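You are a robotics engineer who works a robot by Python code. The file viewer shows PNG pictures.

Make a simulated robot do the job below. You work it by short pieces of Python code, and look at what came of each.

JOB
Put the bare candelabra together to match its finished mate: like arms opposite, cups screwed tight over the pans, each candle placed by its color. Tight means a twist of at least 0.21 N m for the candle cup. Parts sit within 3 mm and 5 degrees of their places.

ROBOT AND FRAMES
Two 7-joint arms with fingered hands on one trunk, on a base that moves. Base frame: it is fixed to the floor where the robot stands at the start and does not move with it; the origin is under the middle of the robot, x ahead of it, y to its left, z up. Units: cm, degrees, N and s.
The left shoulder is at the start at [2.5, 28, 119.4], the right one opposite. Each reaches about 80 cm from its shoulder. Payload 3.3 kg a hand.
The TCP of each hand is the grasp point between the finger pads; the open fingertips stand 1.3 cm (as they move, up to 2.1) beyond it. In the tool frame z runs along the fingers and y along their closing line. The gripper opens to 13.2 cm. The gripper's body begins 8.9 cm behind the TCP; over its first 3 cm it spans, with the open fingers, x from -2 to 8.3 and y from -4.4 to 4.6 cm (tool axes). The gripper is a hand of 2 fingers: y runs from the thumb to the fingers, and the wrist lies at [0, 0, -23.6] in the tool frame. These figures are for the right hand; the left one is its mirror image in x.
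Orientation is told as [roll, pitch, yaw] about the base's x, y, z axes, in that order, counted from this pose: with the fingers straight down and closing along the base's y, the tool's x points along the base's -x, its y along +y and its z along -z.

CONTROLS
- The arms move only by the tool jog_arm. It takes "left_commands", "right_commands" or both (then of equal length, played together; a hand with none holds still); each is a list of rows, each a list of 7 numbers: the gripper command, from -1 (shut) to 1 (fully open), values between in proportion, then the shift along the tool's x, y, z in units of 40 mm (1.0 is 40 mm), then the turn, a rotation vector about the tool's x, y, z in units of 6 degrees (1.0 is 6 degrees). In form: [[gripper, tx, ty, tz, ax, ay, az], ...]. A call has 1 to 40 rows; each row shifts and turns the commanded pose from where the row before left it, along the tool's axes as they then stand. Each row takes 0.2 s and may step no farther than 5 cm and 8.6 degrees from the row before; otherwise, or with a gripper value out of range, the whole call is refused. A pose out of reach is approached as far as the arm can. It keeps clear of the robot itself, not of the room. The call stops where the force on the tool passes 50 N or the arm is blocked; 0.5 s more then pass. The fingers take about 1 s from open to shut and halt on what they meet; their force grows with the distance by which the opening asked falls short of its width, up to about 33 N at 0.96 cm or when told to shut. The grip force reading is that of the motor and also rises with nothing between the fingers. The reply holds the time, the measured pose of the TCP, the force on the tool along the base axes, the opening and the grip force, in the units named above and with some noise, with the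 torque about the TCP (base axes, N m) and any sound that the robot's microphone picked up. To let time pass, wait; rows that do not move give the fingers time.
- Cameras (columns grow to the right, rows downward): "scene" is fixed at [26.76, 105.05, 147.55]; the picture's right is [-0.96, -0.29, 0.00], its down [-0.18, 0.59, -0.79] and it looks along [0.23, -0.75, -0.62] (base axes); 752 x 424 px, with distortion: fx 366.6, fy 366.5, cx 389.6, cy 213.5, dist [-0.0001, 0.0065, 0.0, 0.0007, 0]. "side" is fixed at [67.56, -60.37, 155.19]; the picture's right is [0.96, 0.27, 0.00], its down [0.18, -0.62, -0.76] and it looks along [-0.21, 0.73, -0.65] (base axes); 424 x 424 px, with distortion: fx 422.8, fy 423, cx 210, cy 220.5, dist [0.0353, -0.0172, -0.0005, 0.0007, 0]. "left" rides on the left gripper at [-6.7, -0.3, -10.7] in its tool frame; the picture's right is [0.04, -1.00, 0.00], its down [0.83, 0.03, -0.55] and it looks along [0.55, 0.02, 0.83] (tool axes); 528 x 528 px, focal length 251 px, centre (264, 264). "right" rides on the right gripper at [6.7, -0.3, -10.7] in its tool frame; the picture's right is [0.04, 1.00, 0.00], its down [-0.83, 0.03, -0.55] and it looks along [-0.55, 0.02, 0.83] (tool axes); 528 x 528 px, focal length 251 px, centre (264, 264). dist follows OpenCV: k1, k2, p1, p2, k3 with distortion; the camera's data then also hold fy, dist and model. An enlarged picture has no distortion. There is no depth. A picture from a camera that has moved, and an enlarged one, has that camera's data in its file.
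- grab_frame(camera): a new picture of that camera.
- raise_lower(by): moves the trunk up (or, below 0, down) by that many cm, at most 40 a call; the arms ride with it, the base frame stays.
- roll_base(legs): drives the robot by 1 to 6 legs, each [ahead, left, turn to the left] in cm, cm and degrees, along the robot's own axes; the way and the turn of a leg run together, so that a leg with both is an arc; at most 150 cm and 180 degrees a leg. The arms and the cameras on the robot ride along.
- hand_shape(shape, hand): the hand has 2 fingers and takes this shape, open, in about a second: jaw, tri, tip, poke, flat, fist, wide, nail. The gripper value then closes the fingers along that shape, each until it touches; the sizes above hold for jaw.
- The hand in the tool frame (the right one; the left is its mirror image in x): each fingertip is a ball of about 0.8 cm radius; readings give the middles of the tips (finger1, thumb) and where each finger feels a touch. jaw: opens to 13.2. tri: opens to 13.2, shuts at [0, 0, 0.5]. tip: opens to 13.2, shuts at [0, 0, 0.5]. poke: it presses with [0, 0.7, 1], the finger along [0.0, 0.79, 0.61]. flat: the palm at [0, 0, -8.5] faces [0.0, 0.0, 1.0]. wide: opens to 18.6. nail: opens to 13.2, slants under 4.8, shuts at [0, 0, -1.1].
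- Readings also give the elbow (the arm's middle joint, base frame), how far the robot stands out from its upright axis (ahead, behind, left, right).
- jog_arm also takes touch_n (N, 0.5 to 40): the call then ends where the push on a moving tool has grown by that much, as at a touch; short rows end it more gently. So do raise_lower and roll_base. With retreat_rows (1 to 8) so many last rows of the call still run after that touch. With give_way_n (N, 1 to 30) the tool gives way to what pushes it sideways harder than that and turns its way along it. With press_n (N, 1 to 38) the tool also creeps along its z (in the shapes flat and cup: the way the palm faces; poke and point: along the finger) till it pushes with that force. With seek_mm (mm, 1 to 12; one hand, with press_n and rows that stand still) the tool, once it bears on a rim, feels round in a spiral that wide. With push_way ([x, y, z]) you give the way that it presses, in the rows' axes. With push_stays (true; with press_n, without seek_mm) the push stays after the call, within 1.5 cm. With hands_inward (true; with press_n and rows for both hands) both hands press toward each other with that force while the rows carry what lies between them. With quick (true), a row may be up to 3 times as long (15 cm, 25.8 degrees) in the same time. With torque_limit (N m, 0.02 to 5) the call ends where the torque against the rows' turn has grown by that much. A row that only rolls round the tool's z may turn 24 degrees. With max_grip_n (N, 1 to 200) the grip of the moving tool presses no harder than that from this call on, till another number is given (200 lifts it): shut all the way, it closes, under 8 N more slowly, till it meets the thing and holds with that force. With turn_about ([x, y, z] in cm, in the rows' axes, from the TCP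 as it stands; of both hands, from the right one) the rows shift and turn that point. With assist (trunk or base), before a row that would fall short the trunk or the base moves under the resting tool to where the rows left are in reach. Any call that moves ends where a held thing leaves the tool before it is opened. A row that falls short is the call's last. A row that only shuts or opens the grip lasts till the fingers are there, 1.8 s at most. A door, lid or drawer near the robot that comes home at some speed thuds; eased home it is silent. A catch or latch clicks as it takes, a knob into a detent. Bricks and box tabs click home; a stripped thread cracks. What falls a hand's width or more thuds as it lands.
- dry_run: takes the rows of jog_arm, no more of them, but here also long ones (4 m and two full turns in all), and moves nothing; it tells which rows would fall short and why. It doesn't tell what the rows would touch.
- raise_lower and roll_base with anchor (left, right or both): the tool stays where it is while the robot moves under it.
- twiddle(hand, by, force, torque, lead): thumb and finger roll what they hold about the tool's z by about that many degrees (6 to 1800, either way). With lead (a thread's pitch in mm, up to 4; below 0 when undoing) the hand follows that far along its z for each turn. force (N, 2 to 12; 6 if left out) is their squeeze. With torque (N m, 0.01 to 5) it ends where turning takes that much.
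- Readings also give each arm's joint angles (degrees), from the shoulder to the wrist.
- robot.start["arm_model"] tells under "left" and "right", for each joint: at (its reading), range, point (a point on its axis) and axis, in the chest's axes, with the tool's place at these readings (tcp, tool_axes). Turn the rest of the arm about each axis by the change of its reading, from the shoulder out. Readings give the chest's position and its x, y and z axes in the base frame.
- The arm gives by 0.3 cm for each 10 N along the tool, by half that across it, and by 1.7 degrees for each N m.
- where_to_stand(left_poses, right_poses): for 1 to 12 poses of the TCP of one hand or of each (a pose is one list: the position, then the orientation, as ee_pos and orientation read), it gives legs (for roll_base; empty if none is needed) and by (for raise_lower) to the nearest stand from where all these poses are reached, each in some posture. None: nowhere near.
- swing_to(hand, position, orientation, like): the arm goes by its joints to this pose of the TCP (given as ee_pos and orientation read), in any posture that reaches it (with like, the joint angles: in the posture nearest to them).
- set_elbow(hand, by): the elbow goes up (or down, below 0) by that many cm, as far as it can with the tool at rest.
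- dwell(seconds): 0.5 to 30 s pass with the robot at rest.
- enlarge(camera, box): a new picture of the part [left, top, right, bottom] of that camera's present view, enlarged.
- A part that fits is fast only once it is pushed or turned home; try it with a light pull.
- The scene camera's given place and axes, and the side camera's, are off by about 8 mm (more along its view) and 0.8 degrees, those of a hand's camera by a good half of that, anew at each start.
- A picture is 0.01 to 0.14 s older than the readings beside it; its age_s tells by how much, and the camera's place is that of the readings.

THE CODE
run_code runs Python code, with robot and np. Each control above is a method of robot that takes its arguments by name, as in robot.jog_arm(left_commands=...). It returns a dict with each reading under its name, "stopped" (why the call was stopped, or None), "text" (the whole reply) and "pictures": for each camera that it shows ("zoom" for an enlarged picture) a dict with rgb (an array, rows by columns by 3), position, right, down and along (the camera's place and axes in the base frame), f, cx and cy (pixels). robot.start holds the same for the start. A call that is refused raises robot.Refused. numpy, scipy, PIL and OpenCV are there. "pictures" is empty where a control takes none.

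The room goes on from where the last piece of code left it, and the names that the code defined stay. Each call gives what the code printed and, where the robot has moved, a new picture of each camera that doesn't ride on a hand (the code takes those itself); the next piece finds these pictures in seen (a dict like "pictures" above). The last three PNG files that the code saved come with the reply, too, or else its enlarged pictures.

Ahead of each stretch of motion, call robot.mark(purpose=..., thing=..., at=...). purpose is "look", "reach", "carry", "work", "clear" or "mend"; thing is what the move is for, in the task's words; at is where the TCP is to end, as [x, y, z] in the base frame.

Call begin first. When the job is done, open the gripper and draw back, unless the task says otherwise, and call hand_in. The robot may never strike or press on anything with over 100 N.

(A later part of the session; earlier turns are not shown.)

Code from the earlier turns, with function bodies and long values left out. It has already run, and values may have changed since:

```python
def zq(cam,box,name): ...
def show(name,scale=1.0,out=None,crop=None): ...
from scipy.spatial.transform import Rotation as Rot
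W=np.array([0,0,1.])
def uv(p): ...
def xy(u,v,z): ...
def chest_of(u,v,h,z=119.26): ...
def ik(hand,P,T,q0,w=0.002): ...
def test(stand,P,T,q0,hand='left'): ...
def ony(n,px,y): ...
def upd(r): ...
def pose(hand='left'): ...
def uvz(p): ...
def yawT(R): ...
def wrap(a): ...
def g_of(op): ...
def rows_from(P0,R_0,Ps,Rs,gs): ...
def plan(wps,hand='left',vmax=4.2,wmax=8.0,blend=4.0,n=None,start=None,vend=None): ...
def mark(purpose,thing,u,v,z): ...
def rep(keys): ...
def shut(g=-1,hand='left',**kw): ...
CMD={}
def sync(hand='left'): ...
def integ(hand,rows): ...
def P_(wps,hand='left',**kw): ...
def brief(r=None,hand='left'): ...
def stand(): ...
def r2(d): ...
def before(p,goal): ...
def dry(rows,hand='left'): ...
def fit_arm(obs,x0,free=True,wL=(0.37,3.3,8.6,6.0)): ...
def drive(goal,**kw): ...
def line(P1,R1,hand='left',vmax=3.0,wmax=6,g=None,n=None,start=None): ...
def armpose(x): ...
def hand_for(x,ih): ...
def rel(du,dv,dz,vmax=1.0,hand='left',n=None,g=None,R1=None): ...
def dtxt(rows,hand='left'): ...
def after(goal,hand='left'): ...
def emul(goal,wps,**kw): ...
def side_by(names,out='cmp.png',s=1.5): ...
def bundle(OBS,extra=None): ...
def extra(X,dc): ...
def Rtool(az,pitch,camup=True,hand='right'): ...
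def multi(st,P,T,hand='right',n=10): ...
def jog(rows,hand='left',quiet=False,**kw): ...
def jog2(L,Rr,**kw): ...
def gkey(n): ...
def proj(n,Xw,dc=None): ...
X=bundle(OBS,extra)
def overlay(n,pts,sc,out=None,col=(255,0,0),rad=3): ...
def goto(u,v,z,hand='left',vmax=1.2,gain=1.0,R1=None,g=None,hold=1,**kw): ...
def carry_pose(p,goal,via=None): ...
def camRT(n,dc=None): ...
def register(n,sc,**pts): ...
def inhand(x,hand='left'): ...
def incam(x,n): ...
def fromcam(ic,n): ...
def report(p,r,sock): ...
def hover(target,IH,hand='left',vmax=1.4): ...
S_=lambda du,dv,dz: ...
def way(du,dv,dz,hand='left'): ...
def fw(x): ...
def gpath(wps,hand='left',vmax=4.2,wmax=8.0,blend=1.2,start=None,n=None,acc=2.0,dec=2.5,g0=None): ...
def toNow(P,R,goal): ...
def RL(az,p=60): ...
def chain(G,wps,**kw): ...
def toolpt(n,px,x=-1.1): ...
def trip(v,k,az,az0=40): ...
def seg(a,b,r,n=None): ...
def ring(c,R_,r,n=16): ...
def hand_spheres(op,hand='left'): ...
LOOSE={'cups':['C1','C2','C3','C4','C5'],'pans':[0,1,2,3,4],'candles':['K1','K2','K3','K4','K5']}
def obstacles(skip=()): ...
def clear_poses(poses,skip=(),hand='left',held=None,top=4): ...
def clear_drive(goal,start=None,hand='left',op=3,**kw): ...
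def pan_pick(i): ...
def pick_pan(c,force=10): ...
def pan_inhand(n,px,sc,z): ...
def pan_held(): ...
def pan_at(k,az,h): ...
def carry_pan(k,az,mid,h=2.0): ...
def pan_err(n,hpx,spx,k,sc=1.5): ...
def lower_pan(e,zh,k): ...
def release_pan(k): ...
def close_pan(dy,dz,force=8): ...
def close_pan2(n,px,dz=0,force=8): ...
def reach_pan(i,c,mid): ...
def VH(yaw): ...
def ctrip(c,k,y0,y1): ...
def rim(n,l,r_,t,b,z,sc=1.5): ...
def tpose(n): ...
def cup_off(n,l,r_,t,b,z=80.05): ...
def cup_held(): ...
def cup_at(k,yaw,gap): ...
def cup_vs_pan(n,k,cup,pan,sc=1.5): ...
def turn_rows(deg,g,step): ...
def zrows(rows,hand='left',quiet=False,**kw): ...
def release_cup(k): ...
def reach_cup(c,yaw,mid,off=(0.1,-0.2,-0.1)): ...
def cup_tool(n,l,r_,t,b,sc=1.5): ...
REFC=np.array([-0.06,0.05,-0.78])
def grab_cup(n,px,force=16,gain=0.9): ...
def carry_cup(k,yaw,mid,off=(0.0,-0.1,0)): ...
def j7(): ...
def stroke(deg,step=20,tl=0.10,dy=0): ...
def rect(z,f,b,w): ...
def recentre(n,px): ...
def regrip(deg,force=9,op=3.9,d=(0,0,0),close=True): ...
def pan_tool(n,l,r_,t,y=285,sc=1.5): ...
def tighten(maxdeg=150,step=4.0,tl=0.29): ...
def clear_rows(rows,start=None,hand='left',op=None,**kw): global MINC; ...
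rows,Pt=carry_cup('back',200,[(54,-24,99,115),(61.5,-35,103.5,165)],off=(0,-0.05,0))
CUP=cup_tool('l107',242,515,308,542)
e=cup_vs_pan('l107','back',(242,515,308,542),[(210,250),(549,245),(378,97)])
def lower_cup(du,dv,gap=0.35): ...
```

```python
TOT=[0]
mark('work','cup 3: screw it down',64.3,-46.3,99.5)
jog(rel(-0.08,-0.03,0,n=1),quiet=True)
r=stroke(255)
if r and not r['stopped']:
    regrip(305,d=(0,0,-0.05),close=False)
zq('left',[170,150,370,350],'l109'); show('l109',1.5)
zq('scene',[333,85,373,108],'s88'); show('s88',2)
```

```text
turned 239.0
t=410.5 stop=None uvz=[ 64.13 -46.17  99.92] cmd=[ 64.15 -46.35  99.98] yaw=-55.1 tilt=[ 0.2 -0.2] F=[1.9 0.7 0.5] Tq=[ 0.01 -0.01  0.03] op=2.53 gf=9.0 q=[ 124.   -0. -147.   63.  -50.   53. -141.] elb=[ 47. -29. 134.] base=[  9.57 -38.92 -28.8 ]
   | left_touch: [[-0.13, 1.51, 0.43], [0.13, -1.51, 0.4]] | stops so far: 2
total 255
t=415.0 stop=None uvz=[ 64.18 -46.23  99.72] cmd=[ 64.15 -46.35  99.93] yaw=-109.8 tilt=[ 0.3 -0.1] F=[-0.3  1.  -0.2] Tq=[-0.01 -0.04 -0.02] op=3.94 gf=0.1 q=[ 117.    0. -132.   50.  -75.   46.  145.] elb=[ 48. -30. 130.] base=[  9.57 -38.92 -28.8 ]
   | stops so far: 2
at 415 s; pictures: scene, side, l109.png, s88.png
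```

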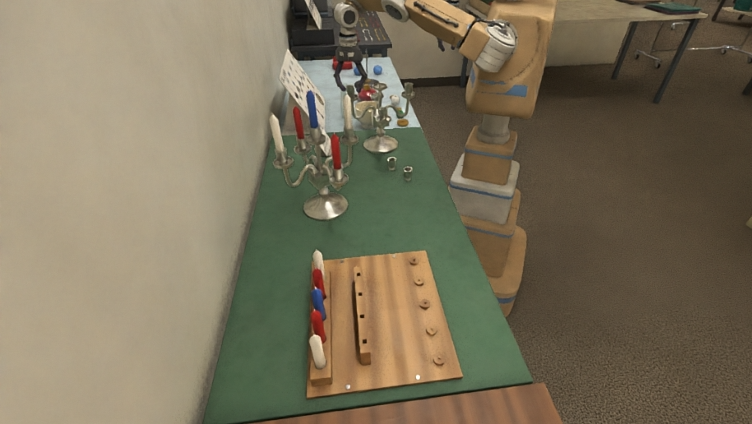

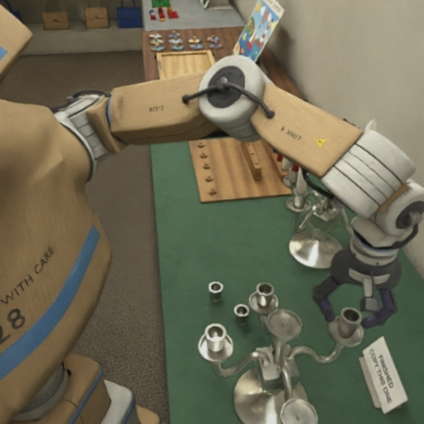

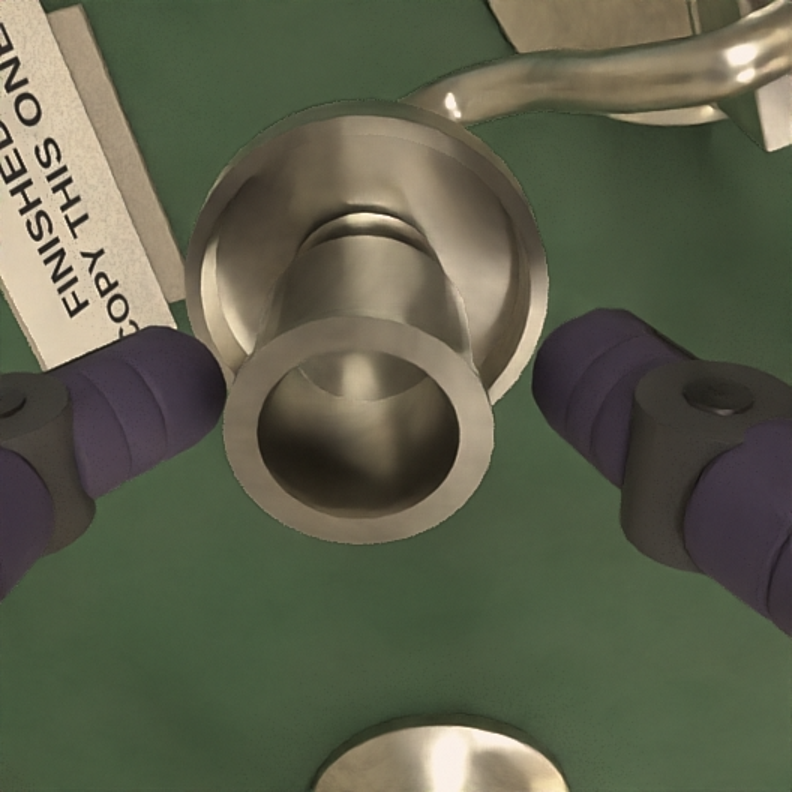

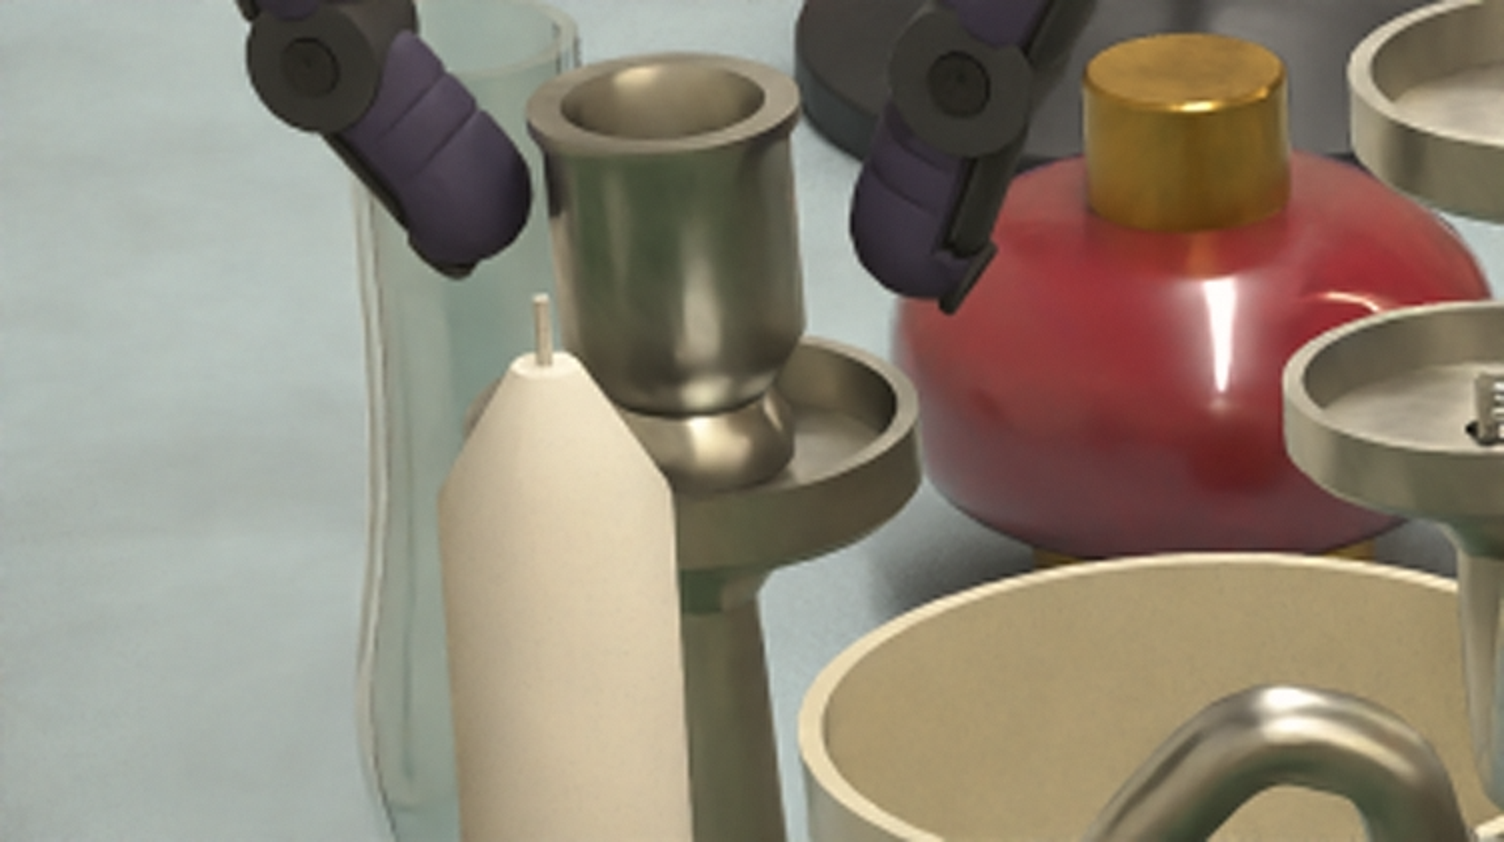

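```python
def settle_close(d,force=9):
    P,R=CMD['left']; jog(rows_from(P,R,[P+xy(*d)],[R],[g_of(3.5)]),quiet=True); return shut(-1,max_grip_n=force,quiet=True)
settle_close((0.12,-0.02,-0.15))
r=stroke(310)
if r and not r['stopped']:
    regrip(310,d=(0,0,0.05),close=False); shut(-1,max_grip_n=9,quiet=True)
    r=stroke(310)
    if r and not r['stopped']:
        regrip(310,d=(0,0,0.05),close=False)
zq('left',[170,150,370,350],'l110'); show('l110',1.5)
zq('scene',[333,85,373,108],'s89'); show('s89',2)
```

```text
turned 291.9
t=420.4 stop=None uvz=[ 64.21 -46.22  99.49] cmd=[ 64.27 -46.37  99.5 ] yaw=-60.0 tilt=[0.5 0.1] F=[0.3 1.3 0.7] Tq=[ 0.02 -0.04  0.03] op=2.42 gf=8.7 q=[ 123.   -1. -147.   60.  -52.   54. -148.] elb=[ 47. -30. 132.] base=[  9.57 -38.92 -28.8 ]
   | left_touch: [[-0.03, 1.49, 0.53], [-0.07, -1.43, 0.38]] | stops so far: 2
total 565
t=425.1 stop=None uvz=[ 64.42 -46.33  99.62] cmd=[ 64.27 -46.37  99.55] yaw=-110.0 tilt=[0.4 0.1] F=[ 0.5 -1.  -0.3] Tq=[-0.02 -0.02 -0.01] op=3.96 gf=0.0 q=[ 116.   -1. -133.   46.  -76.   47.  142.] elb=[ 48. -31. 129.] base=[  9.57 -38.92 -28.8 ]
   | stops so far: 2
turned 289.1
t=430.2 stop=None uvz=[ 64.29 -46.23  99.38] cmd=[ 64.27 -46.37  99.35] yaw=-60.1 tilt=[ 0.3 -0.1] F=[1.5 0.3 0.4] Tq=[0.03 0.01 0.01] op=2.71 gf=8.9 q=[ 123.   -0. -147.   61.  -51.   54. -147.] elb=[ 47. -30. 133.] base=[  9.57 -38.92 -28.8 ]
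   | left_touch: [[-0.03, 1.64, 0.44], [0.1, -1.45, 0.31]] | stops so far: 2
total 875
t=434.8 stop=None uvz=[ 64.31 -46.27  99.62] cmd=[ 64.27 -46.37  99.4 ] yaw=-110.2 tilt=[ 0.4 -0.1] F=[-0.8  0.8  1.2] Tq=[ 0.    0.   -0.04] op=3.98 gf=0.1 q=[ 116.   -1. -132.   47.  -76.   46.  142.] elb=[ 48. -31. 130.] base=[  9.57 -38.92 -28.8 ]
   | stops so far: 2
at 435 s; pictures: scene, side, l110.png, s89.png
```

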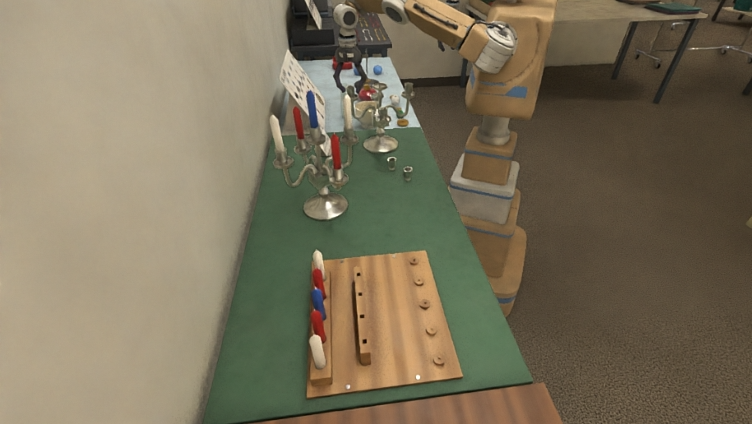

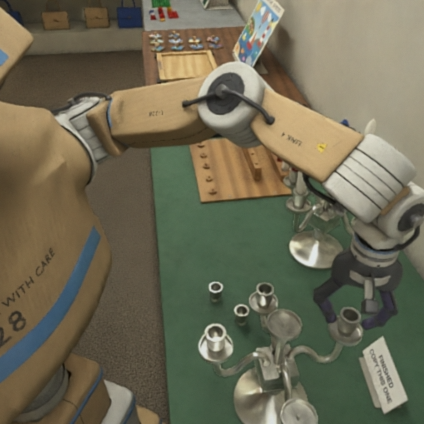

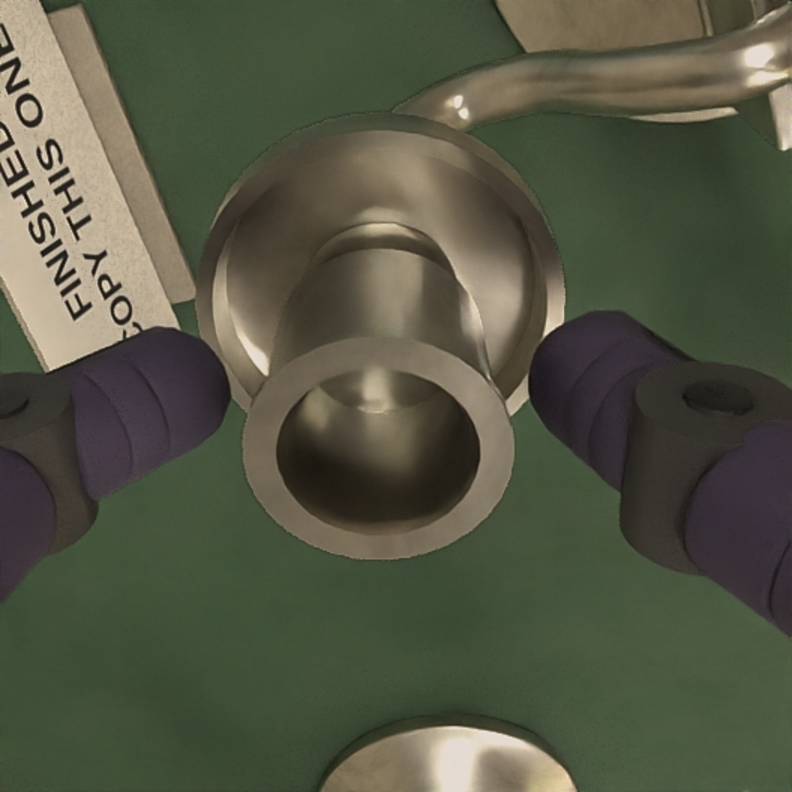

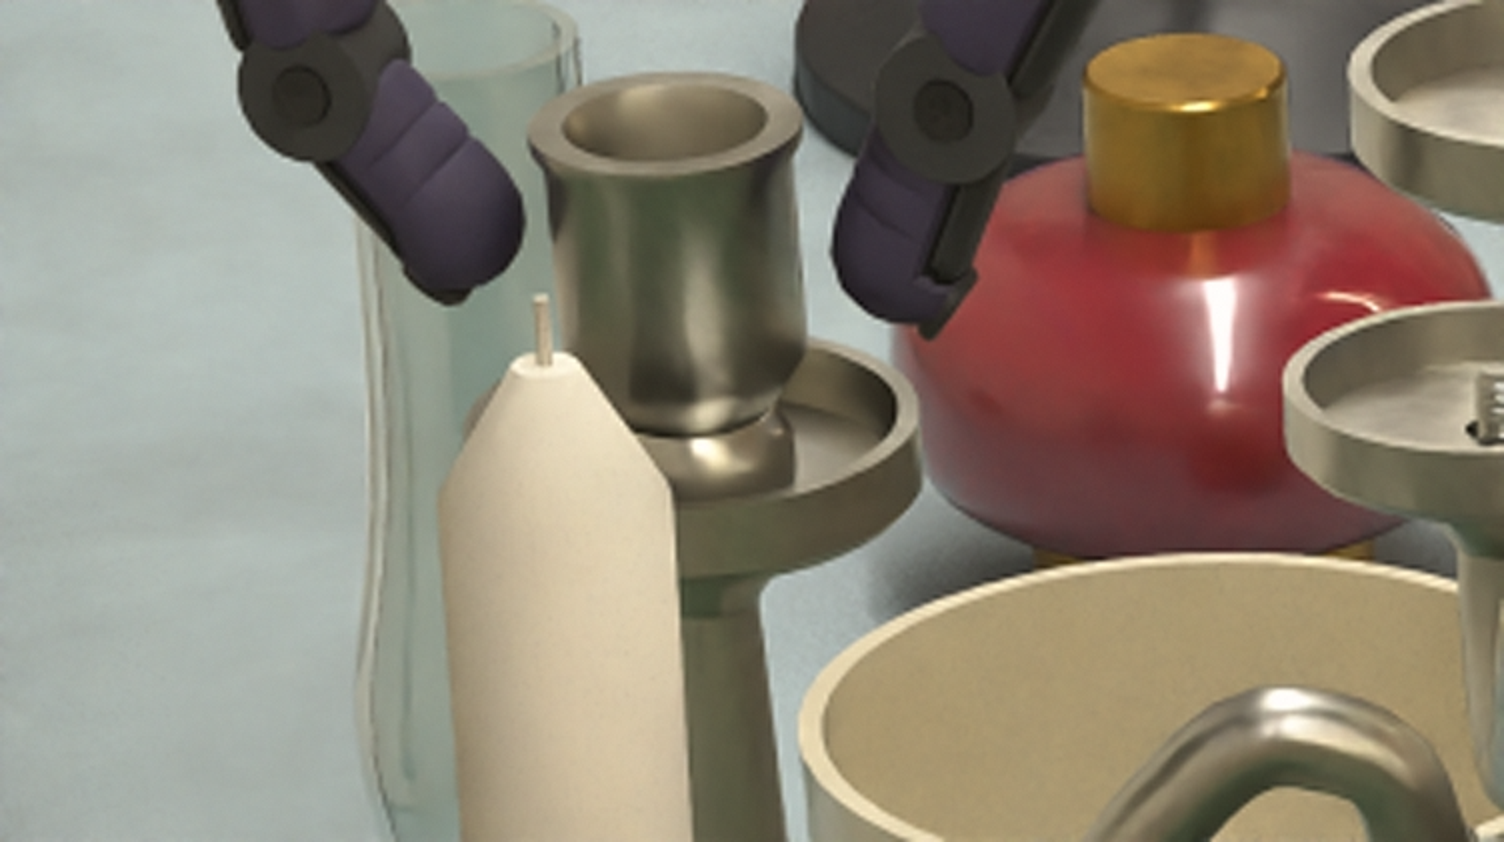

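```python
print(cup_tool('l110',243,515,337,560).round(2),pan_tool('l110',197,566,128).round(2))
settle_close((0.06,0.19,-0.15))
r=stroke(190)
zq('left',[170,150,370,350],'l111'); show('l111',1.5)
```

```text
[ 0.3   0.06 -0.62] [ 0.16 -0.01  3.04]
turned 168.9
t=439.4 stop=None uvz=[ 64.38 -46.07  99.21] cmd=[ 64.33 -46.18  99.17] yaw=59.7 tilt=[ 0.4 -0.1] F=[ 1.2 -0.5  2.3] Tq=[0.02 0.02 0.01] op=2.71 gf=9.3 q=[ 123.   -0. -147.   61.  -51.   53.  -27.] elb=[ 47. -30. 133.] base=[  9.57 -38.92 -28.8 ]
   | left_touch: [[0.07, 1.46, 0.47], [-0.11, -1.53, 0.45]] | stops so far: 2
total 1065
at 439 s; pictures: scene, side, l111.png
```

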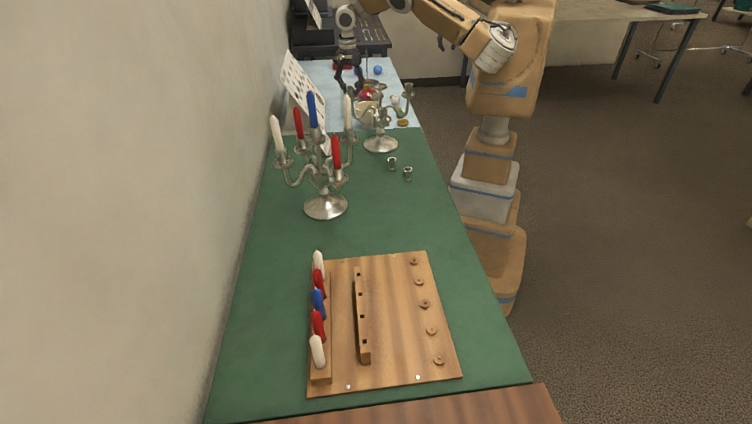

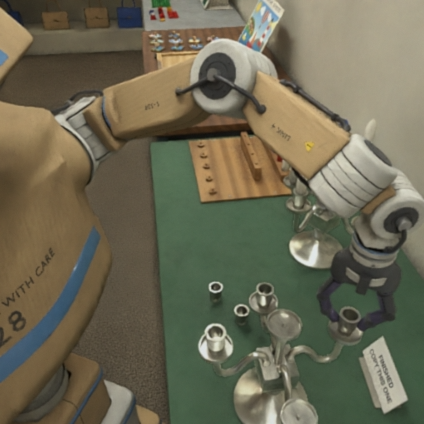

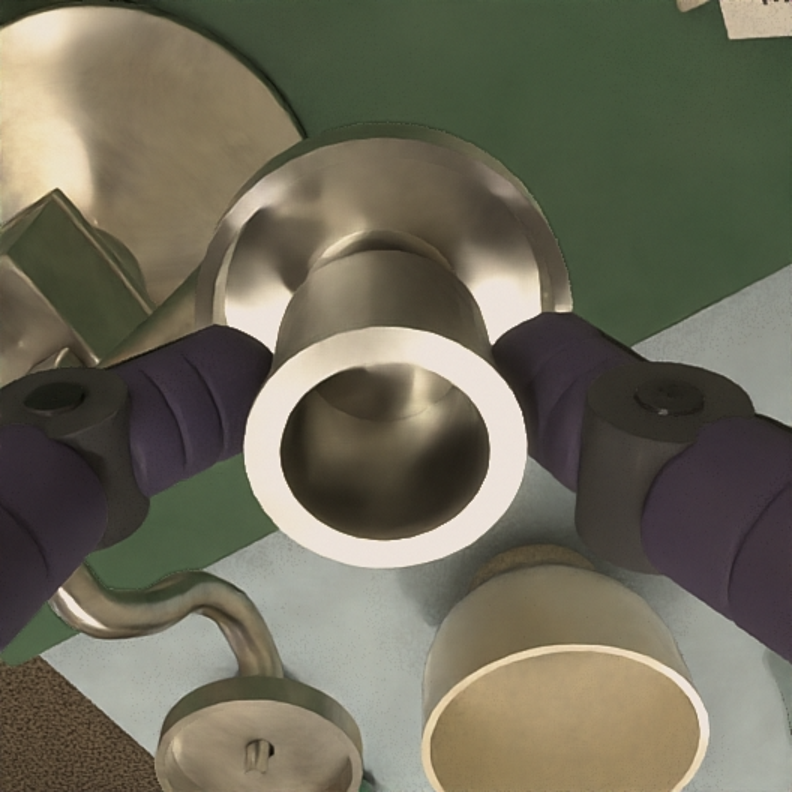

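```python
def tighten(maxdeg=150,step=4.0,tl=0.33):
    y0=yawT(pose()[1]); fast=[[-1,0,0,0,0,0,1.2]]*max(0,int((1110-TOT[0])/7.2)); n=min(40-len(fast),int((maxdeg-7.2*len(fast))/step)); rows=fast+[[-1,0,0,0,0,0,step/6]]*n
    t=dtxt(rows)
    if not t.startswith('every'): print(t); return None
    r=zrows(rows,torque_limit=tl,max_grip_n=24); got=(y0-yawT(pose()[1]))%360; TOT[0]+=got; print('turned',round(got),'total',round(TOT[0])); return r
mark('work','cup 3: tighten',64.3,-46.15,99.3)
r=tighten(140,step=3.5)
zq('left',[170,150,370,350],'l112'); show('l112',1.5)
zq('scene',[333,85,373,108],'s90'); show('s90',2)
```

```text
turned 100.3
t=447.6 stop=stopped in row 23 (left hand): the torque grew by the amount asked; the commanded pose is now the measured one uvz=[ 64.37 -46.11  99.17] cmd=[ 64.33 -46.18  99.13] yaw=-39.9 tilt=[0.5 0.1] F=[-0.9 -2.1  0.1] Tq=[-0.01  0.04  0.28] op=2.63 gf=24.3 q=[ 123.   -0. -147.   61.  -51.   53. -127.] elb=[ 47. -30. 132.] base=[  9.57 -38.92 -28.7 ]
   | left_touch: [[-0.07, 1.44, 0.44], [0.05, -1.57, 0.43]] | stops so far: 2 | stopped in row 23 (left hand): the torque grew by the amount asked; the commanded pose is now the measured one
turned 100 total 1165
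at 448 s; pictures: scene, side, l112.png, s90.png
```

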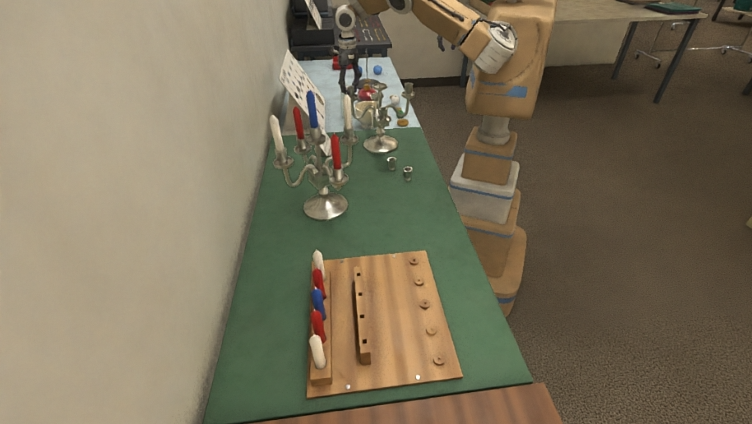

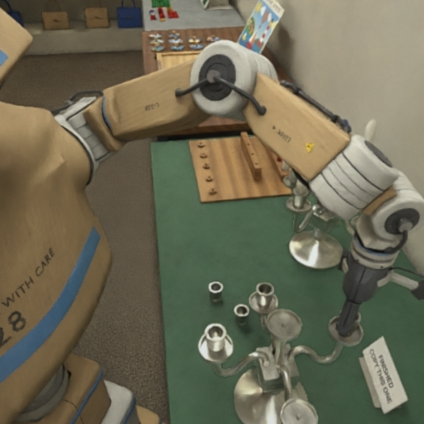

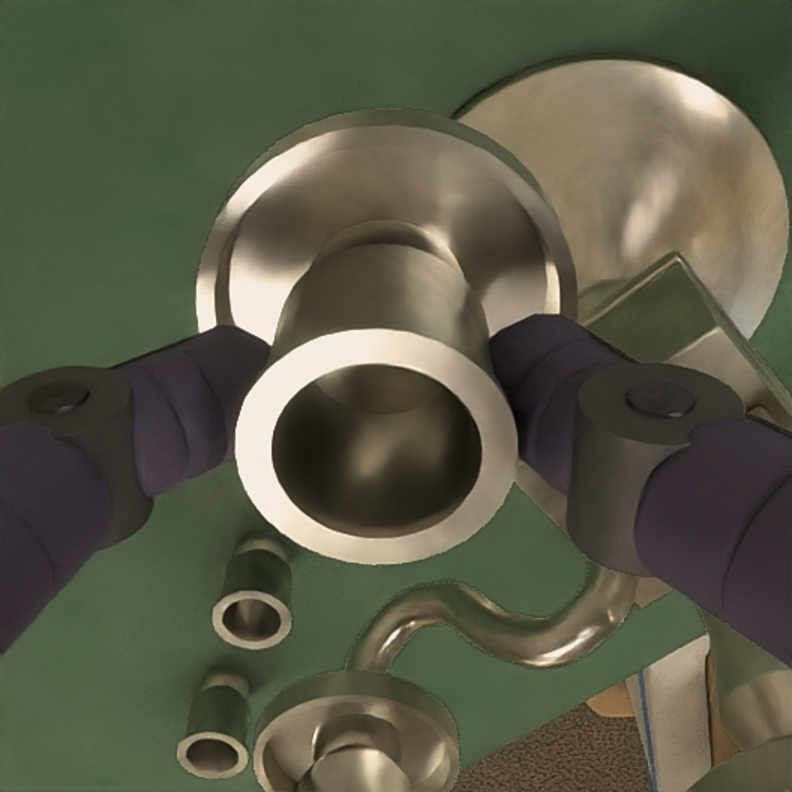

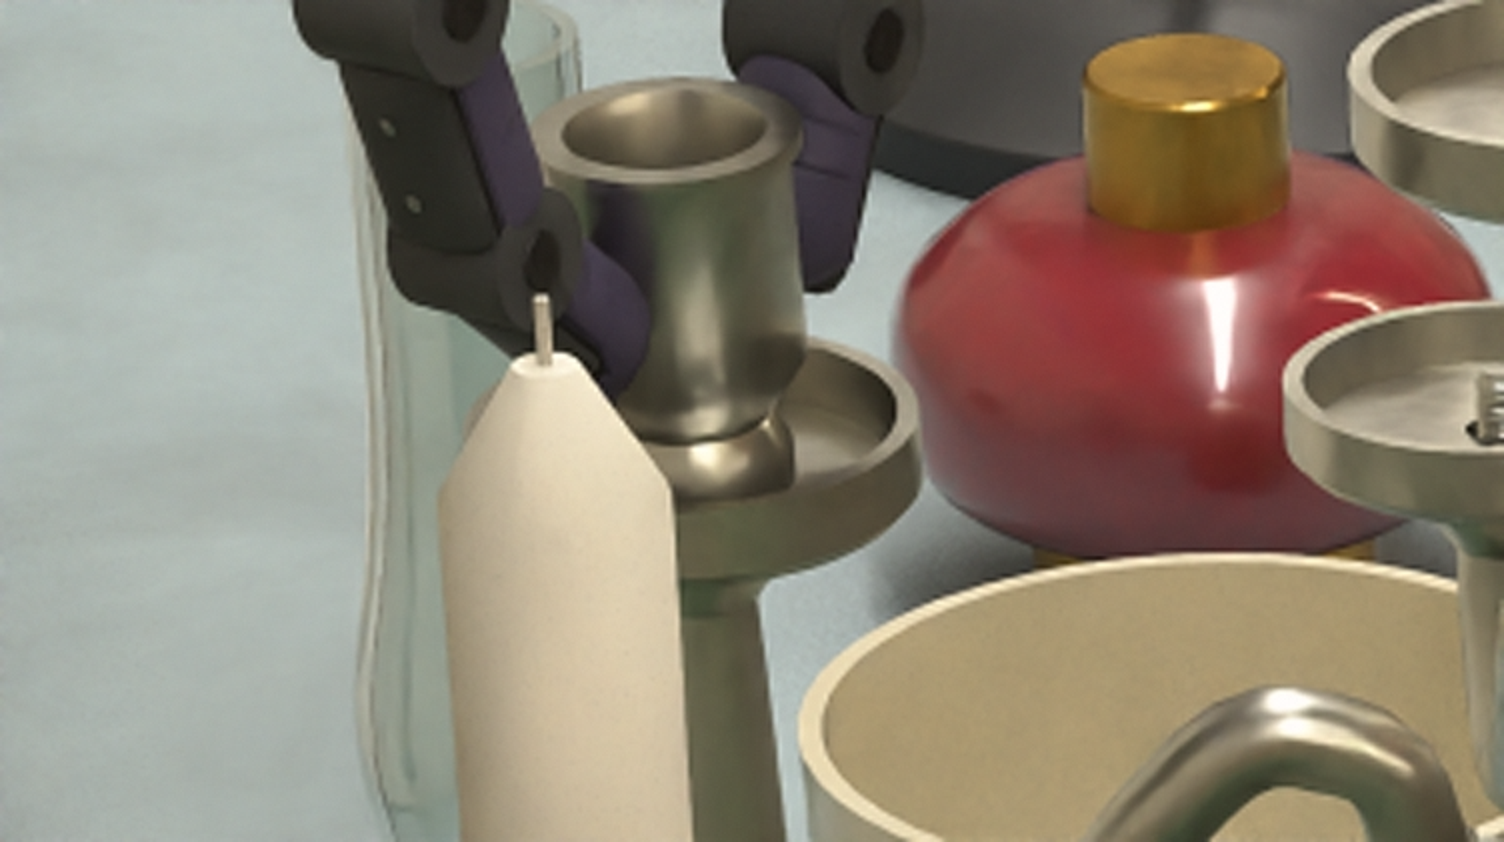

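```python
release_cup('back')
rows,Pt=reach_cup('C4',80,[(61,-35,103,-5),(54,-24.5,97,40)],off=(-0.05,-0.1,0.0))
mark('reach','cup 4',*uvz(Pt))
if dry(rows) and MINC>0.25:
    jog(rows); zq('left',[170,150,370,350],'l113'); show('l113',1.5)
```

```text
22 [('top_back', 0.2), ('C4', 0.9), ('tube_back', 3.4), ('C5', 4.0)]
at 449 s; pictures: scene, side
```

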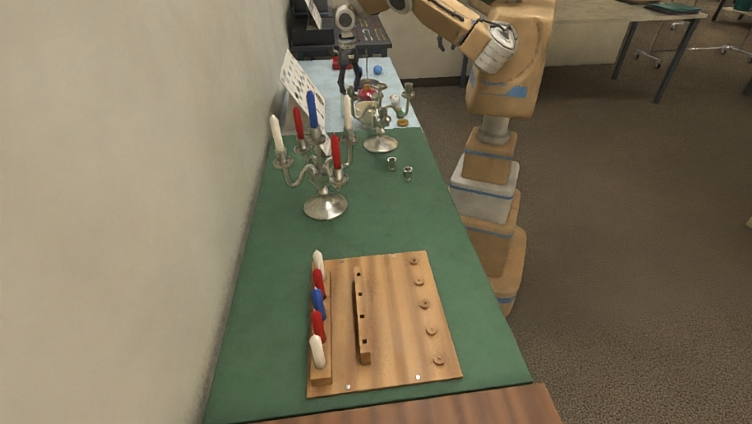

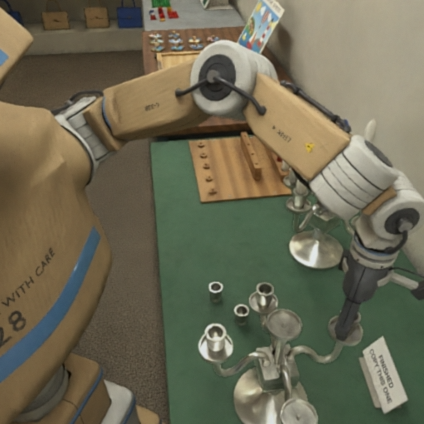

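```python
def reach_cup(c,yaw,mid,off=(0.1,-0.2,-0.1)):
    P,R=CMD['left']; p=uvz(X[c]); g=g_of(5.0); Pt=xy(p[0]+off[0],p[1]+off[1],79.33+off[2])
    w=[(P+W*0.5,R,g,1.0),(P+W*4,R,g,2.5)]+[(xy(*m[:3]),VH(m[3]),g) for m in mid]+[(Pt+W*7,VH(yaw),g),(Pt+W*2.6,VH(yaw),g,3.2),(Pt,VH(yaw),g,1.5)]
    rows=gpath(w,blend=1.3); print(len(rows),clear_rows(rows))
    return rows+[[g,0,0,0,0,0,0]],Pt
rows,Pt=reach_cup('C4',80,[(61,-35,103,-5),(54,-24.5,97,40)],off=(-0.05,-0.1,0.0))
if dry(rows) and MINC>0.25:
    jog(rows); zq('left',[170,150,370,350],'l113'); show('l113',1.5)
```

```text
23 [('top_back', 0.4), ('C4', 0.9), ('tube_back', 3.4), ('C5', 4.0)]
t=454.5 stop=None uvz=[ 46.87 -20.77  79.03] cmd=[ 46.9  -20.55  79.33] yaw=80.2 tilt=[-0.2 -0.1] F=[ 0.3 -0.   0.2] Tq=[ 0.   -0.02 -0.01] op=4.94 gf=0.0 q=[  94.   59. -123.  134.  -65.  -20.   -1.] elb=[ 52.  -3. 118.] base=[  9.57 -38.92 -28.8 ]
   | stops so far: 2
at 455 s; pictures: scene, side, l113.png
```

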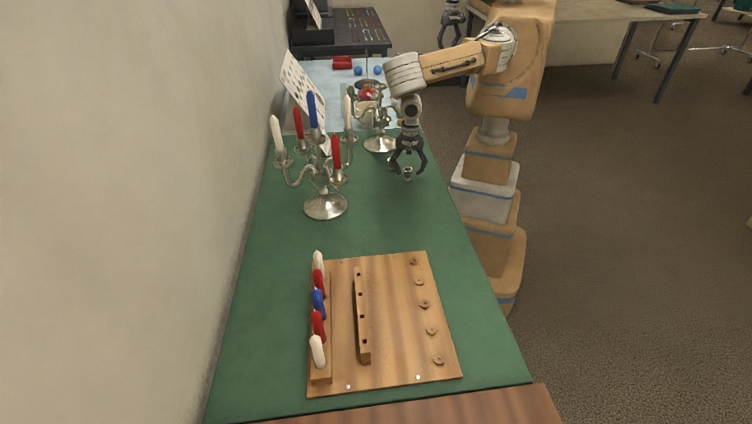

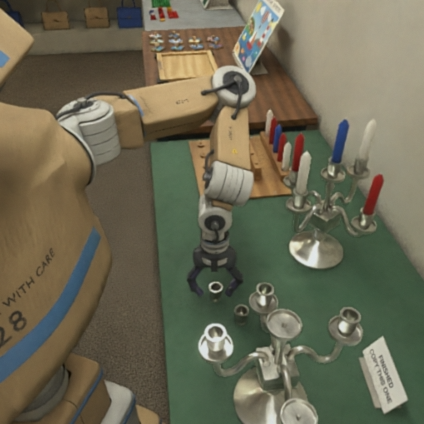

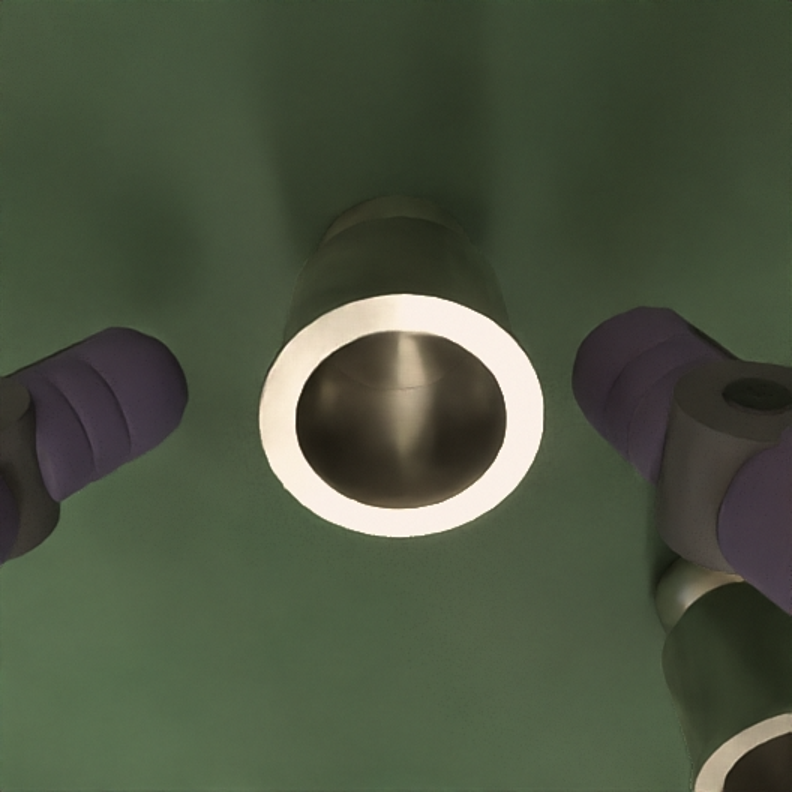

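```python
r=grab_cup('l113',(259,544,294,538),gain=0.9)
zq('left',[170,150,370,350],'l114'); show('l114',1.5)
LOOSE['cups'].remove('C4'); CUP=REFC.copy()
S3=(10.5,-38,-44)
P,R=CMD['left']
Pb,Rb=toNow(xy(55,-44,106.5),VH(150),S3); print(uv(Pb),yawT(Rb))
rows=gpath([(P+W*5,R,-1,2.5),(xy(51,-24,98),VH(125),-1),(Pb,Rb,-1)],blend=1.3); print(len(rows),clear_rows(rows,op=2.5,held=cup_held()),dtxt(rows),clear_drive(S3,start=(Pb,Rb),op=2.5,held=cup_held()))
Pt,Rt=cup_at('right',180,0.7)
w=[toNow(Pt+W*9,VH(172),S3)+(-1,),toNow(Pt+W*2.5,Rt,S3)+(-1,),toNow(Pt-W*1.3,Rt,S3)+(-1,)]+[toNow(Pt-W*1.3,VH(180-a),S3)+(-1,) for a in (90,180,270)]
r2_=gpath([(P+W*5,R,-1),(xy(51,-24,98),VH(125),-1),(Pb,Rb,-1)]+w,vmax=9,wmax=20,blend=0.3); print(len(r2_),dtxt(r2_))
```

```text
offset in tool [-0.26 -0.27 -0.16]
t=456.1 stop=None uvz=[ 47.05 -20.63  79.1 ] cmd=[ 47.18 -20.36  79.33] yaw=80.3 tilt=[-0.2  0. ] F=[ 0.7  0.6 -0.2] Tq=[-0.01  0.01 -0.03] op=2.58 gf=15.3 q=[  94.   59. -123.  133.  -65.  -20.   -2.] elb=[ 52.  -3. 118.] base=[  9.57 -38.92 -28.8 ]
   | left_mean force: [0.22, 0.17, 0.03] | left_touch: [[0.01, 1.55, 0.54], [-0.1, -1.34, 0.39]] | right_mean force: [-0.03, 0.21, -0.11] | stops so far: 2
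[ 54.08 -33.04 106.5 ] -194.79999999999998
15 [('C5', 4.5), ('top_left', 5.7), ('top_centre', 9.5), ('model', 9.7)] every row is in reach [('top_centre', 2.4), ('stem', 3.9), ('top_left', 6.5), ('top_back', 7.8)]
24 every row is in reach
at 456 s; pictures: scene, side, l114.png
```

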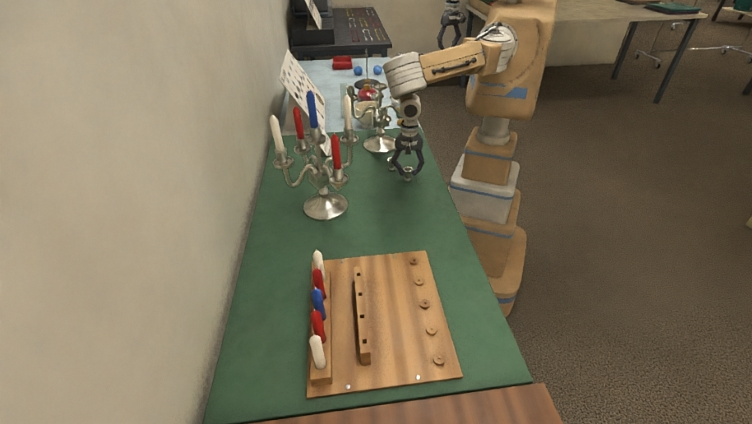

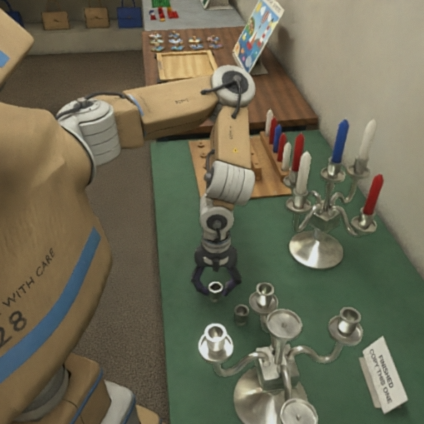

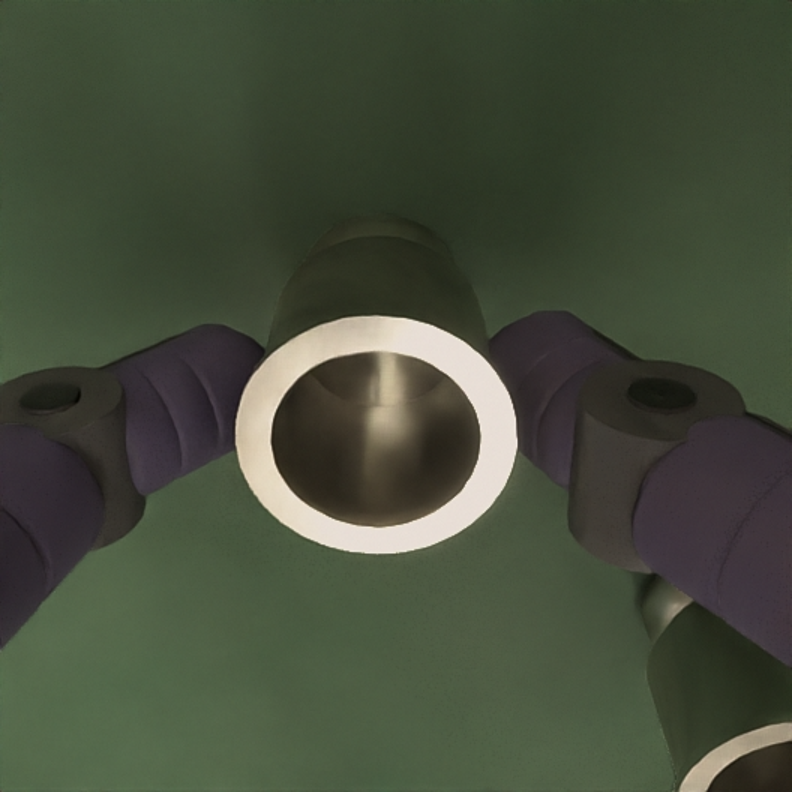

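```python
CUP=cup_tool('l114',236,518,316,554); print(CUP.round(2)); Pt,Rt=cup_at('right',180,0.7)
mark('carry','cup 4',*uvz(Pt-W*1.2))
r=jog(rows)
if not r['stopped']:
    drive(S3)
    Pa=Pt+xy(0,-0.1,0)
    rows=gpath([(Pa+xy(0.3,1.0,8.8),VH(172),-1),(Pa+W*2.5,Rt,-1,3.2),(Pa,Rt,-1,1.8)],blend=1.2); print(len(rows),clear_rows(rows,op=2.5,held=cup_held(),skip=('top_right',)))
    if dry(rows) and MINC>0.8:
        jog(rows+[[-1,0,0,0,0,0,0]])
        zq('left',[170,150,370,350],'l115'); show('l115',1.5)
        zq('scene',[356,83,396,106],'s91'); show('s91',2)
        zq('side',[268,364,328,424],'d91'); show('d91',2)
```

```text
[-0.09  0.07 -0.95]
t=460.3 stop=None uvz=[ 54.03 -33.02 106.36] cmd=[ 54.08 -33.04 106.5 ] yaw=165.2 tilt=[-0.3  0.2] F=[-0.5  0.1  0.2] Tq=[-0.03  0.01 -0.02] op=2.59 gf=16.6 q=[ 142.   33. -122.  111.  -74.   38.   86.] elb=[ 47. -12. 138.] base=[  9.57 -38.92 -28.8 ]
   | left_touch: [[-0.02, 1.49, 0.52], [-0.01, -1.36, 0.33]] | stops so far: 2
t=461.7 stop=None uvz=[ 54.86 -43.92 106.28] cmd=[ 54.9  -43.95 106.42] yaw=150.2 tilt=[-0.2  0.1] F=[-0.8  1.  -0.5] Tq=[ 0.02 -0.02  0.04] op=2.59 gf=16.0 q=[ 142.   33. -122.  111.  -74.   38.   86.] elb=[ 54. -22. 138.] base=[ 10.85 -38.19 -44.  ]
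   | left_touch: [[-0.02, 1.51, 0.5], [0.0, -1.34, 0.44]] | stops so far: 2
9 [('tube_right', 1.7), ('top_centre', 1.9), ('stem', 3.2), ('top_back', 7.6)]
t=463.7 stop=None uvz=[ 53.72 -57.02  96.52] cmd=[ 53.69 -56.92  96.63] yaw=-179.7 tilt=[-0.2 -0. ] F=[ 0.6 -0.6 -0.5] Tq=[-0.04 -0.   -0.01] op=2.59 gf=15.9 q=[ 119.   11. -120.   84.  -68.   29.  116.] elb=[ 53. -36. 131.] base=[ 10.85 -38.19 -43.9 ]
   | left_touch: [[0.0, 1.45, 0.52], [0.02, -1.35, 0.41]] | stops so far: 2
at 464 s; pictures: scene, side, l115.png, s91.png, d91.png
```

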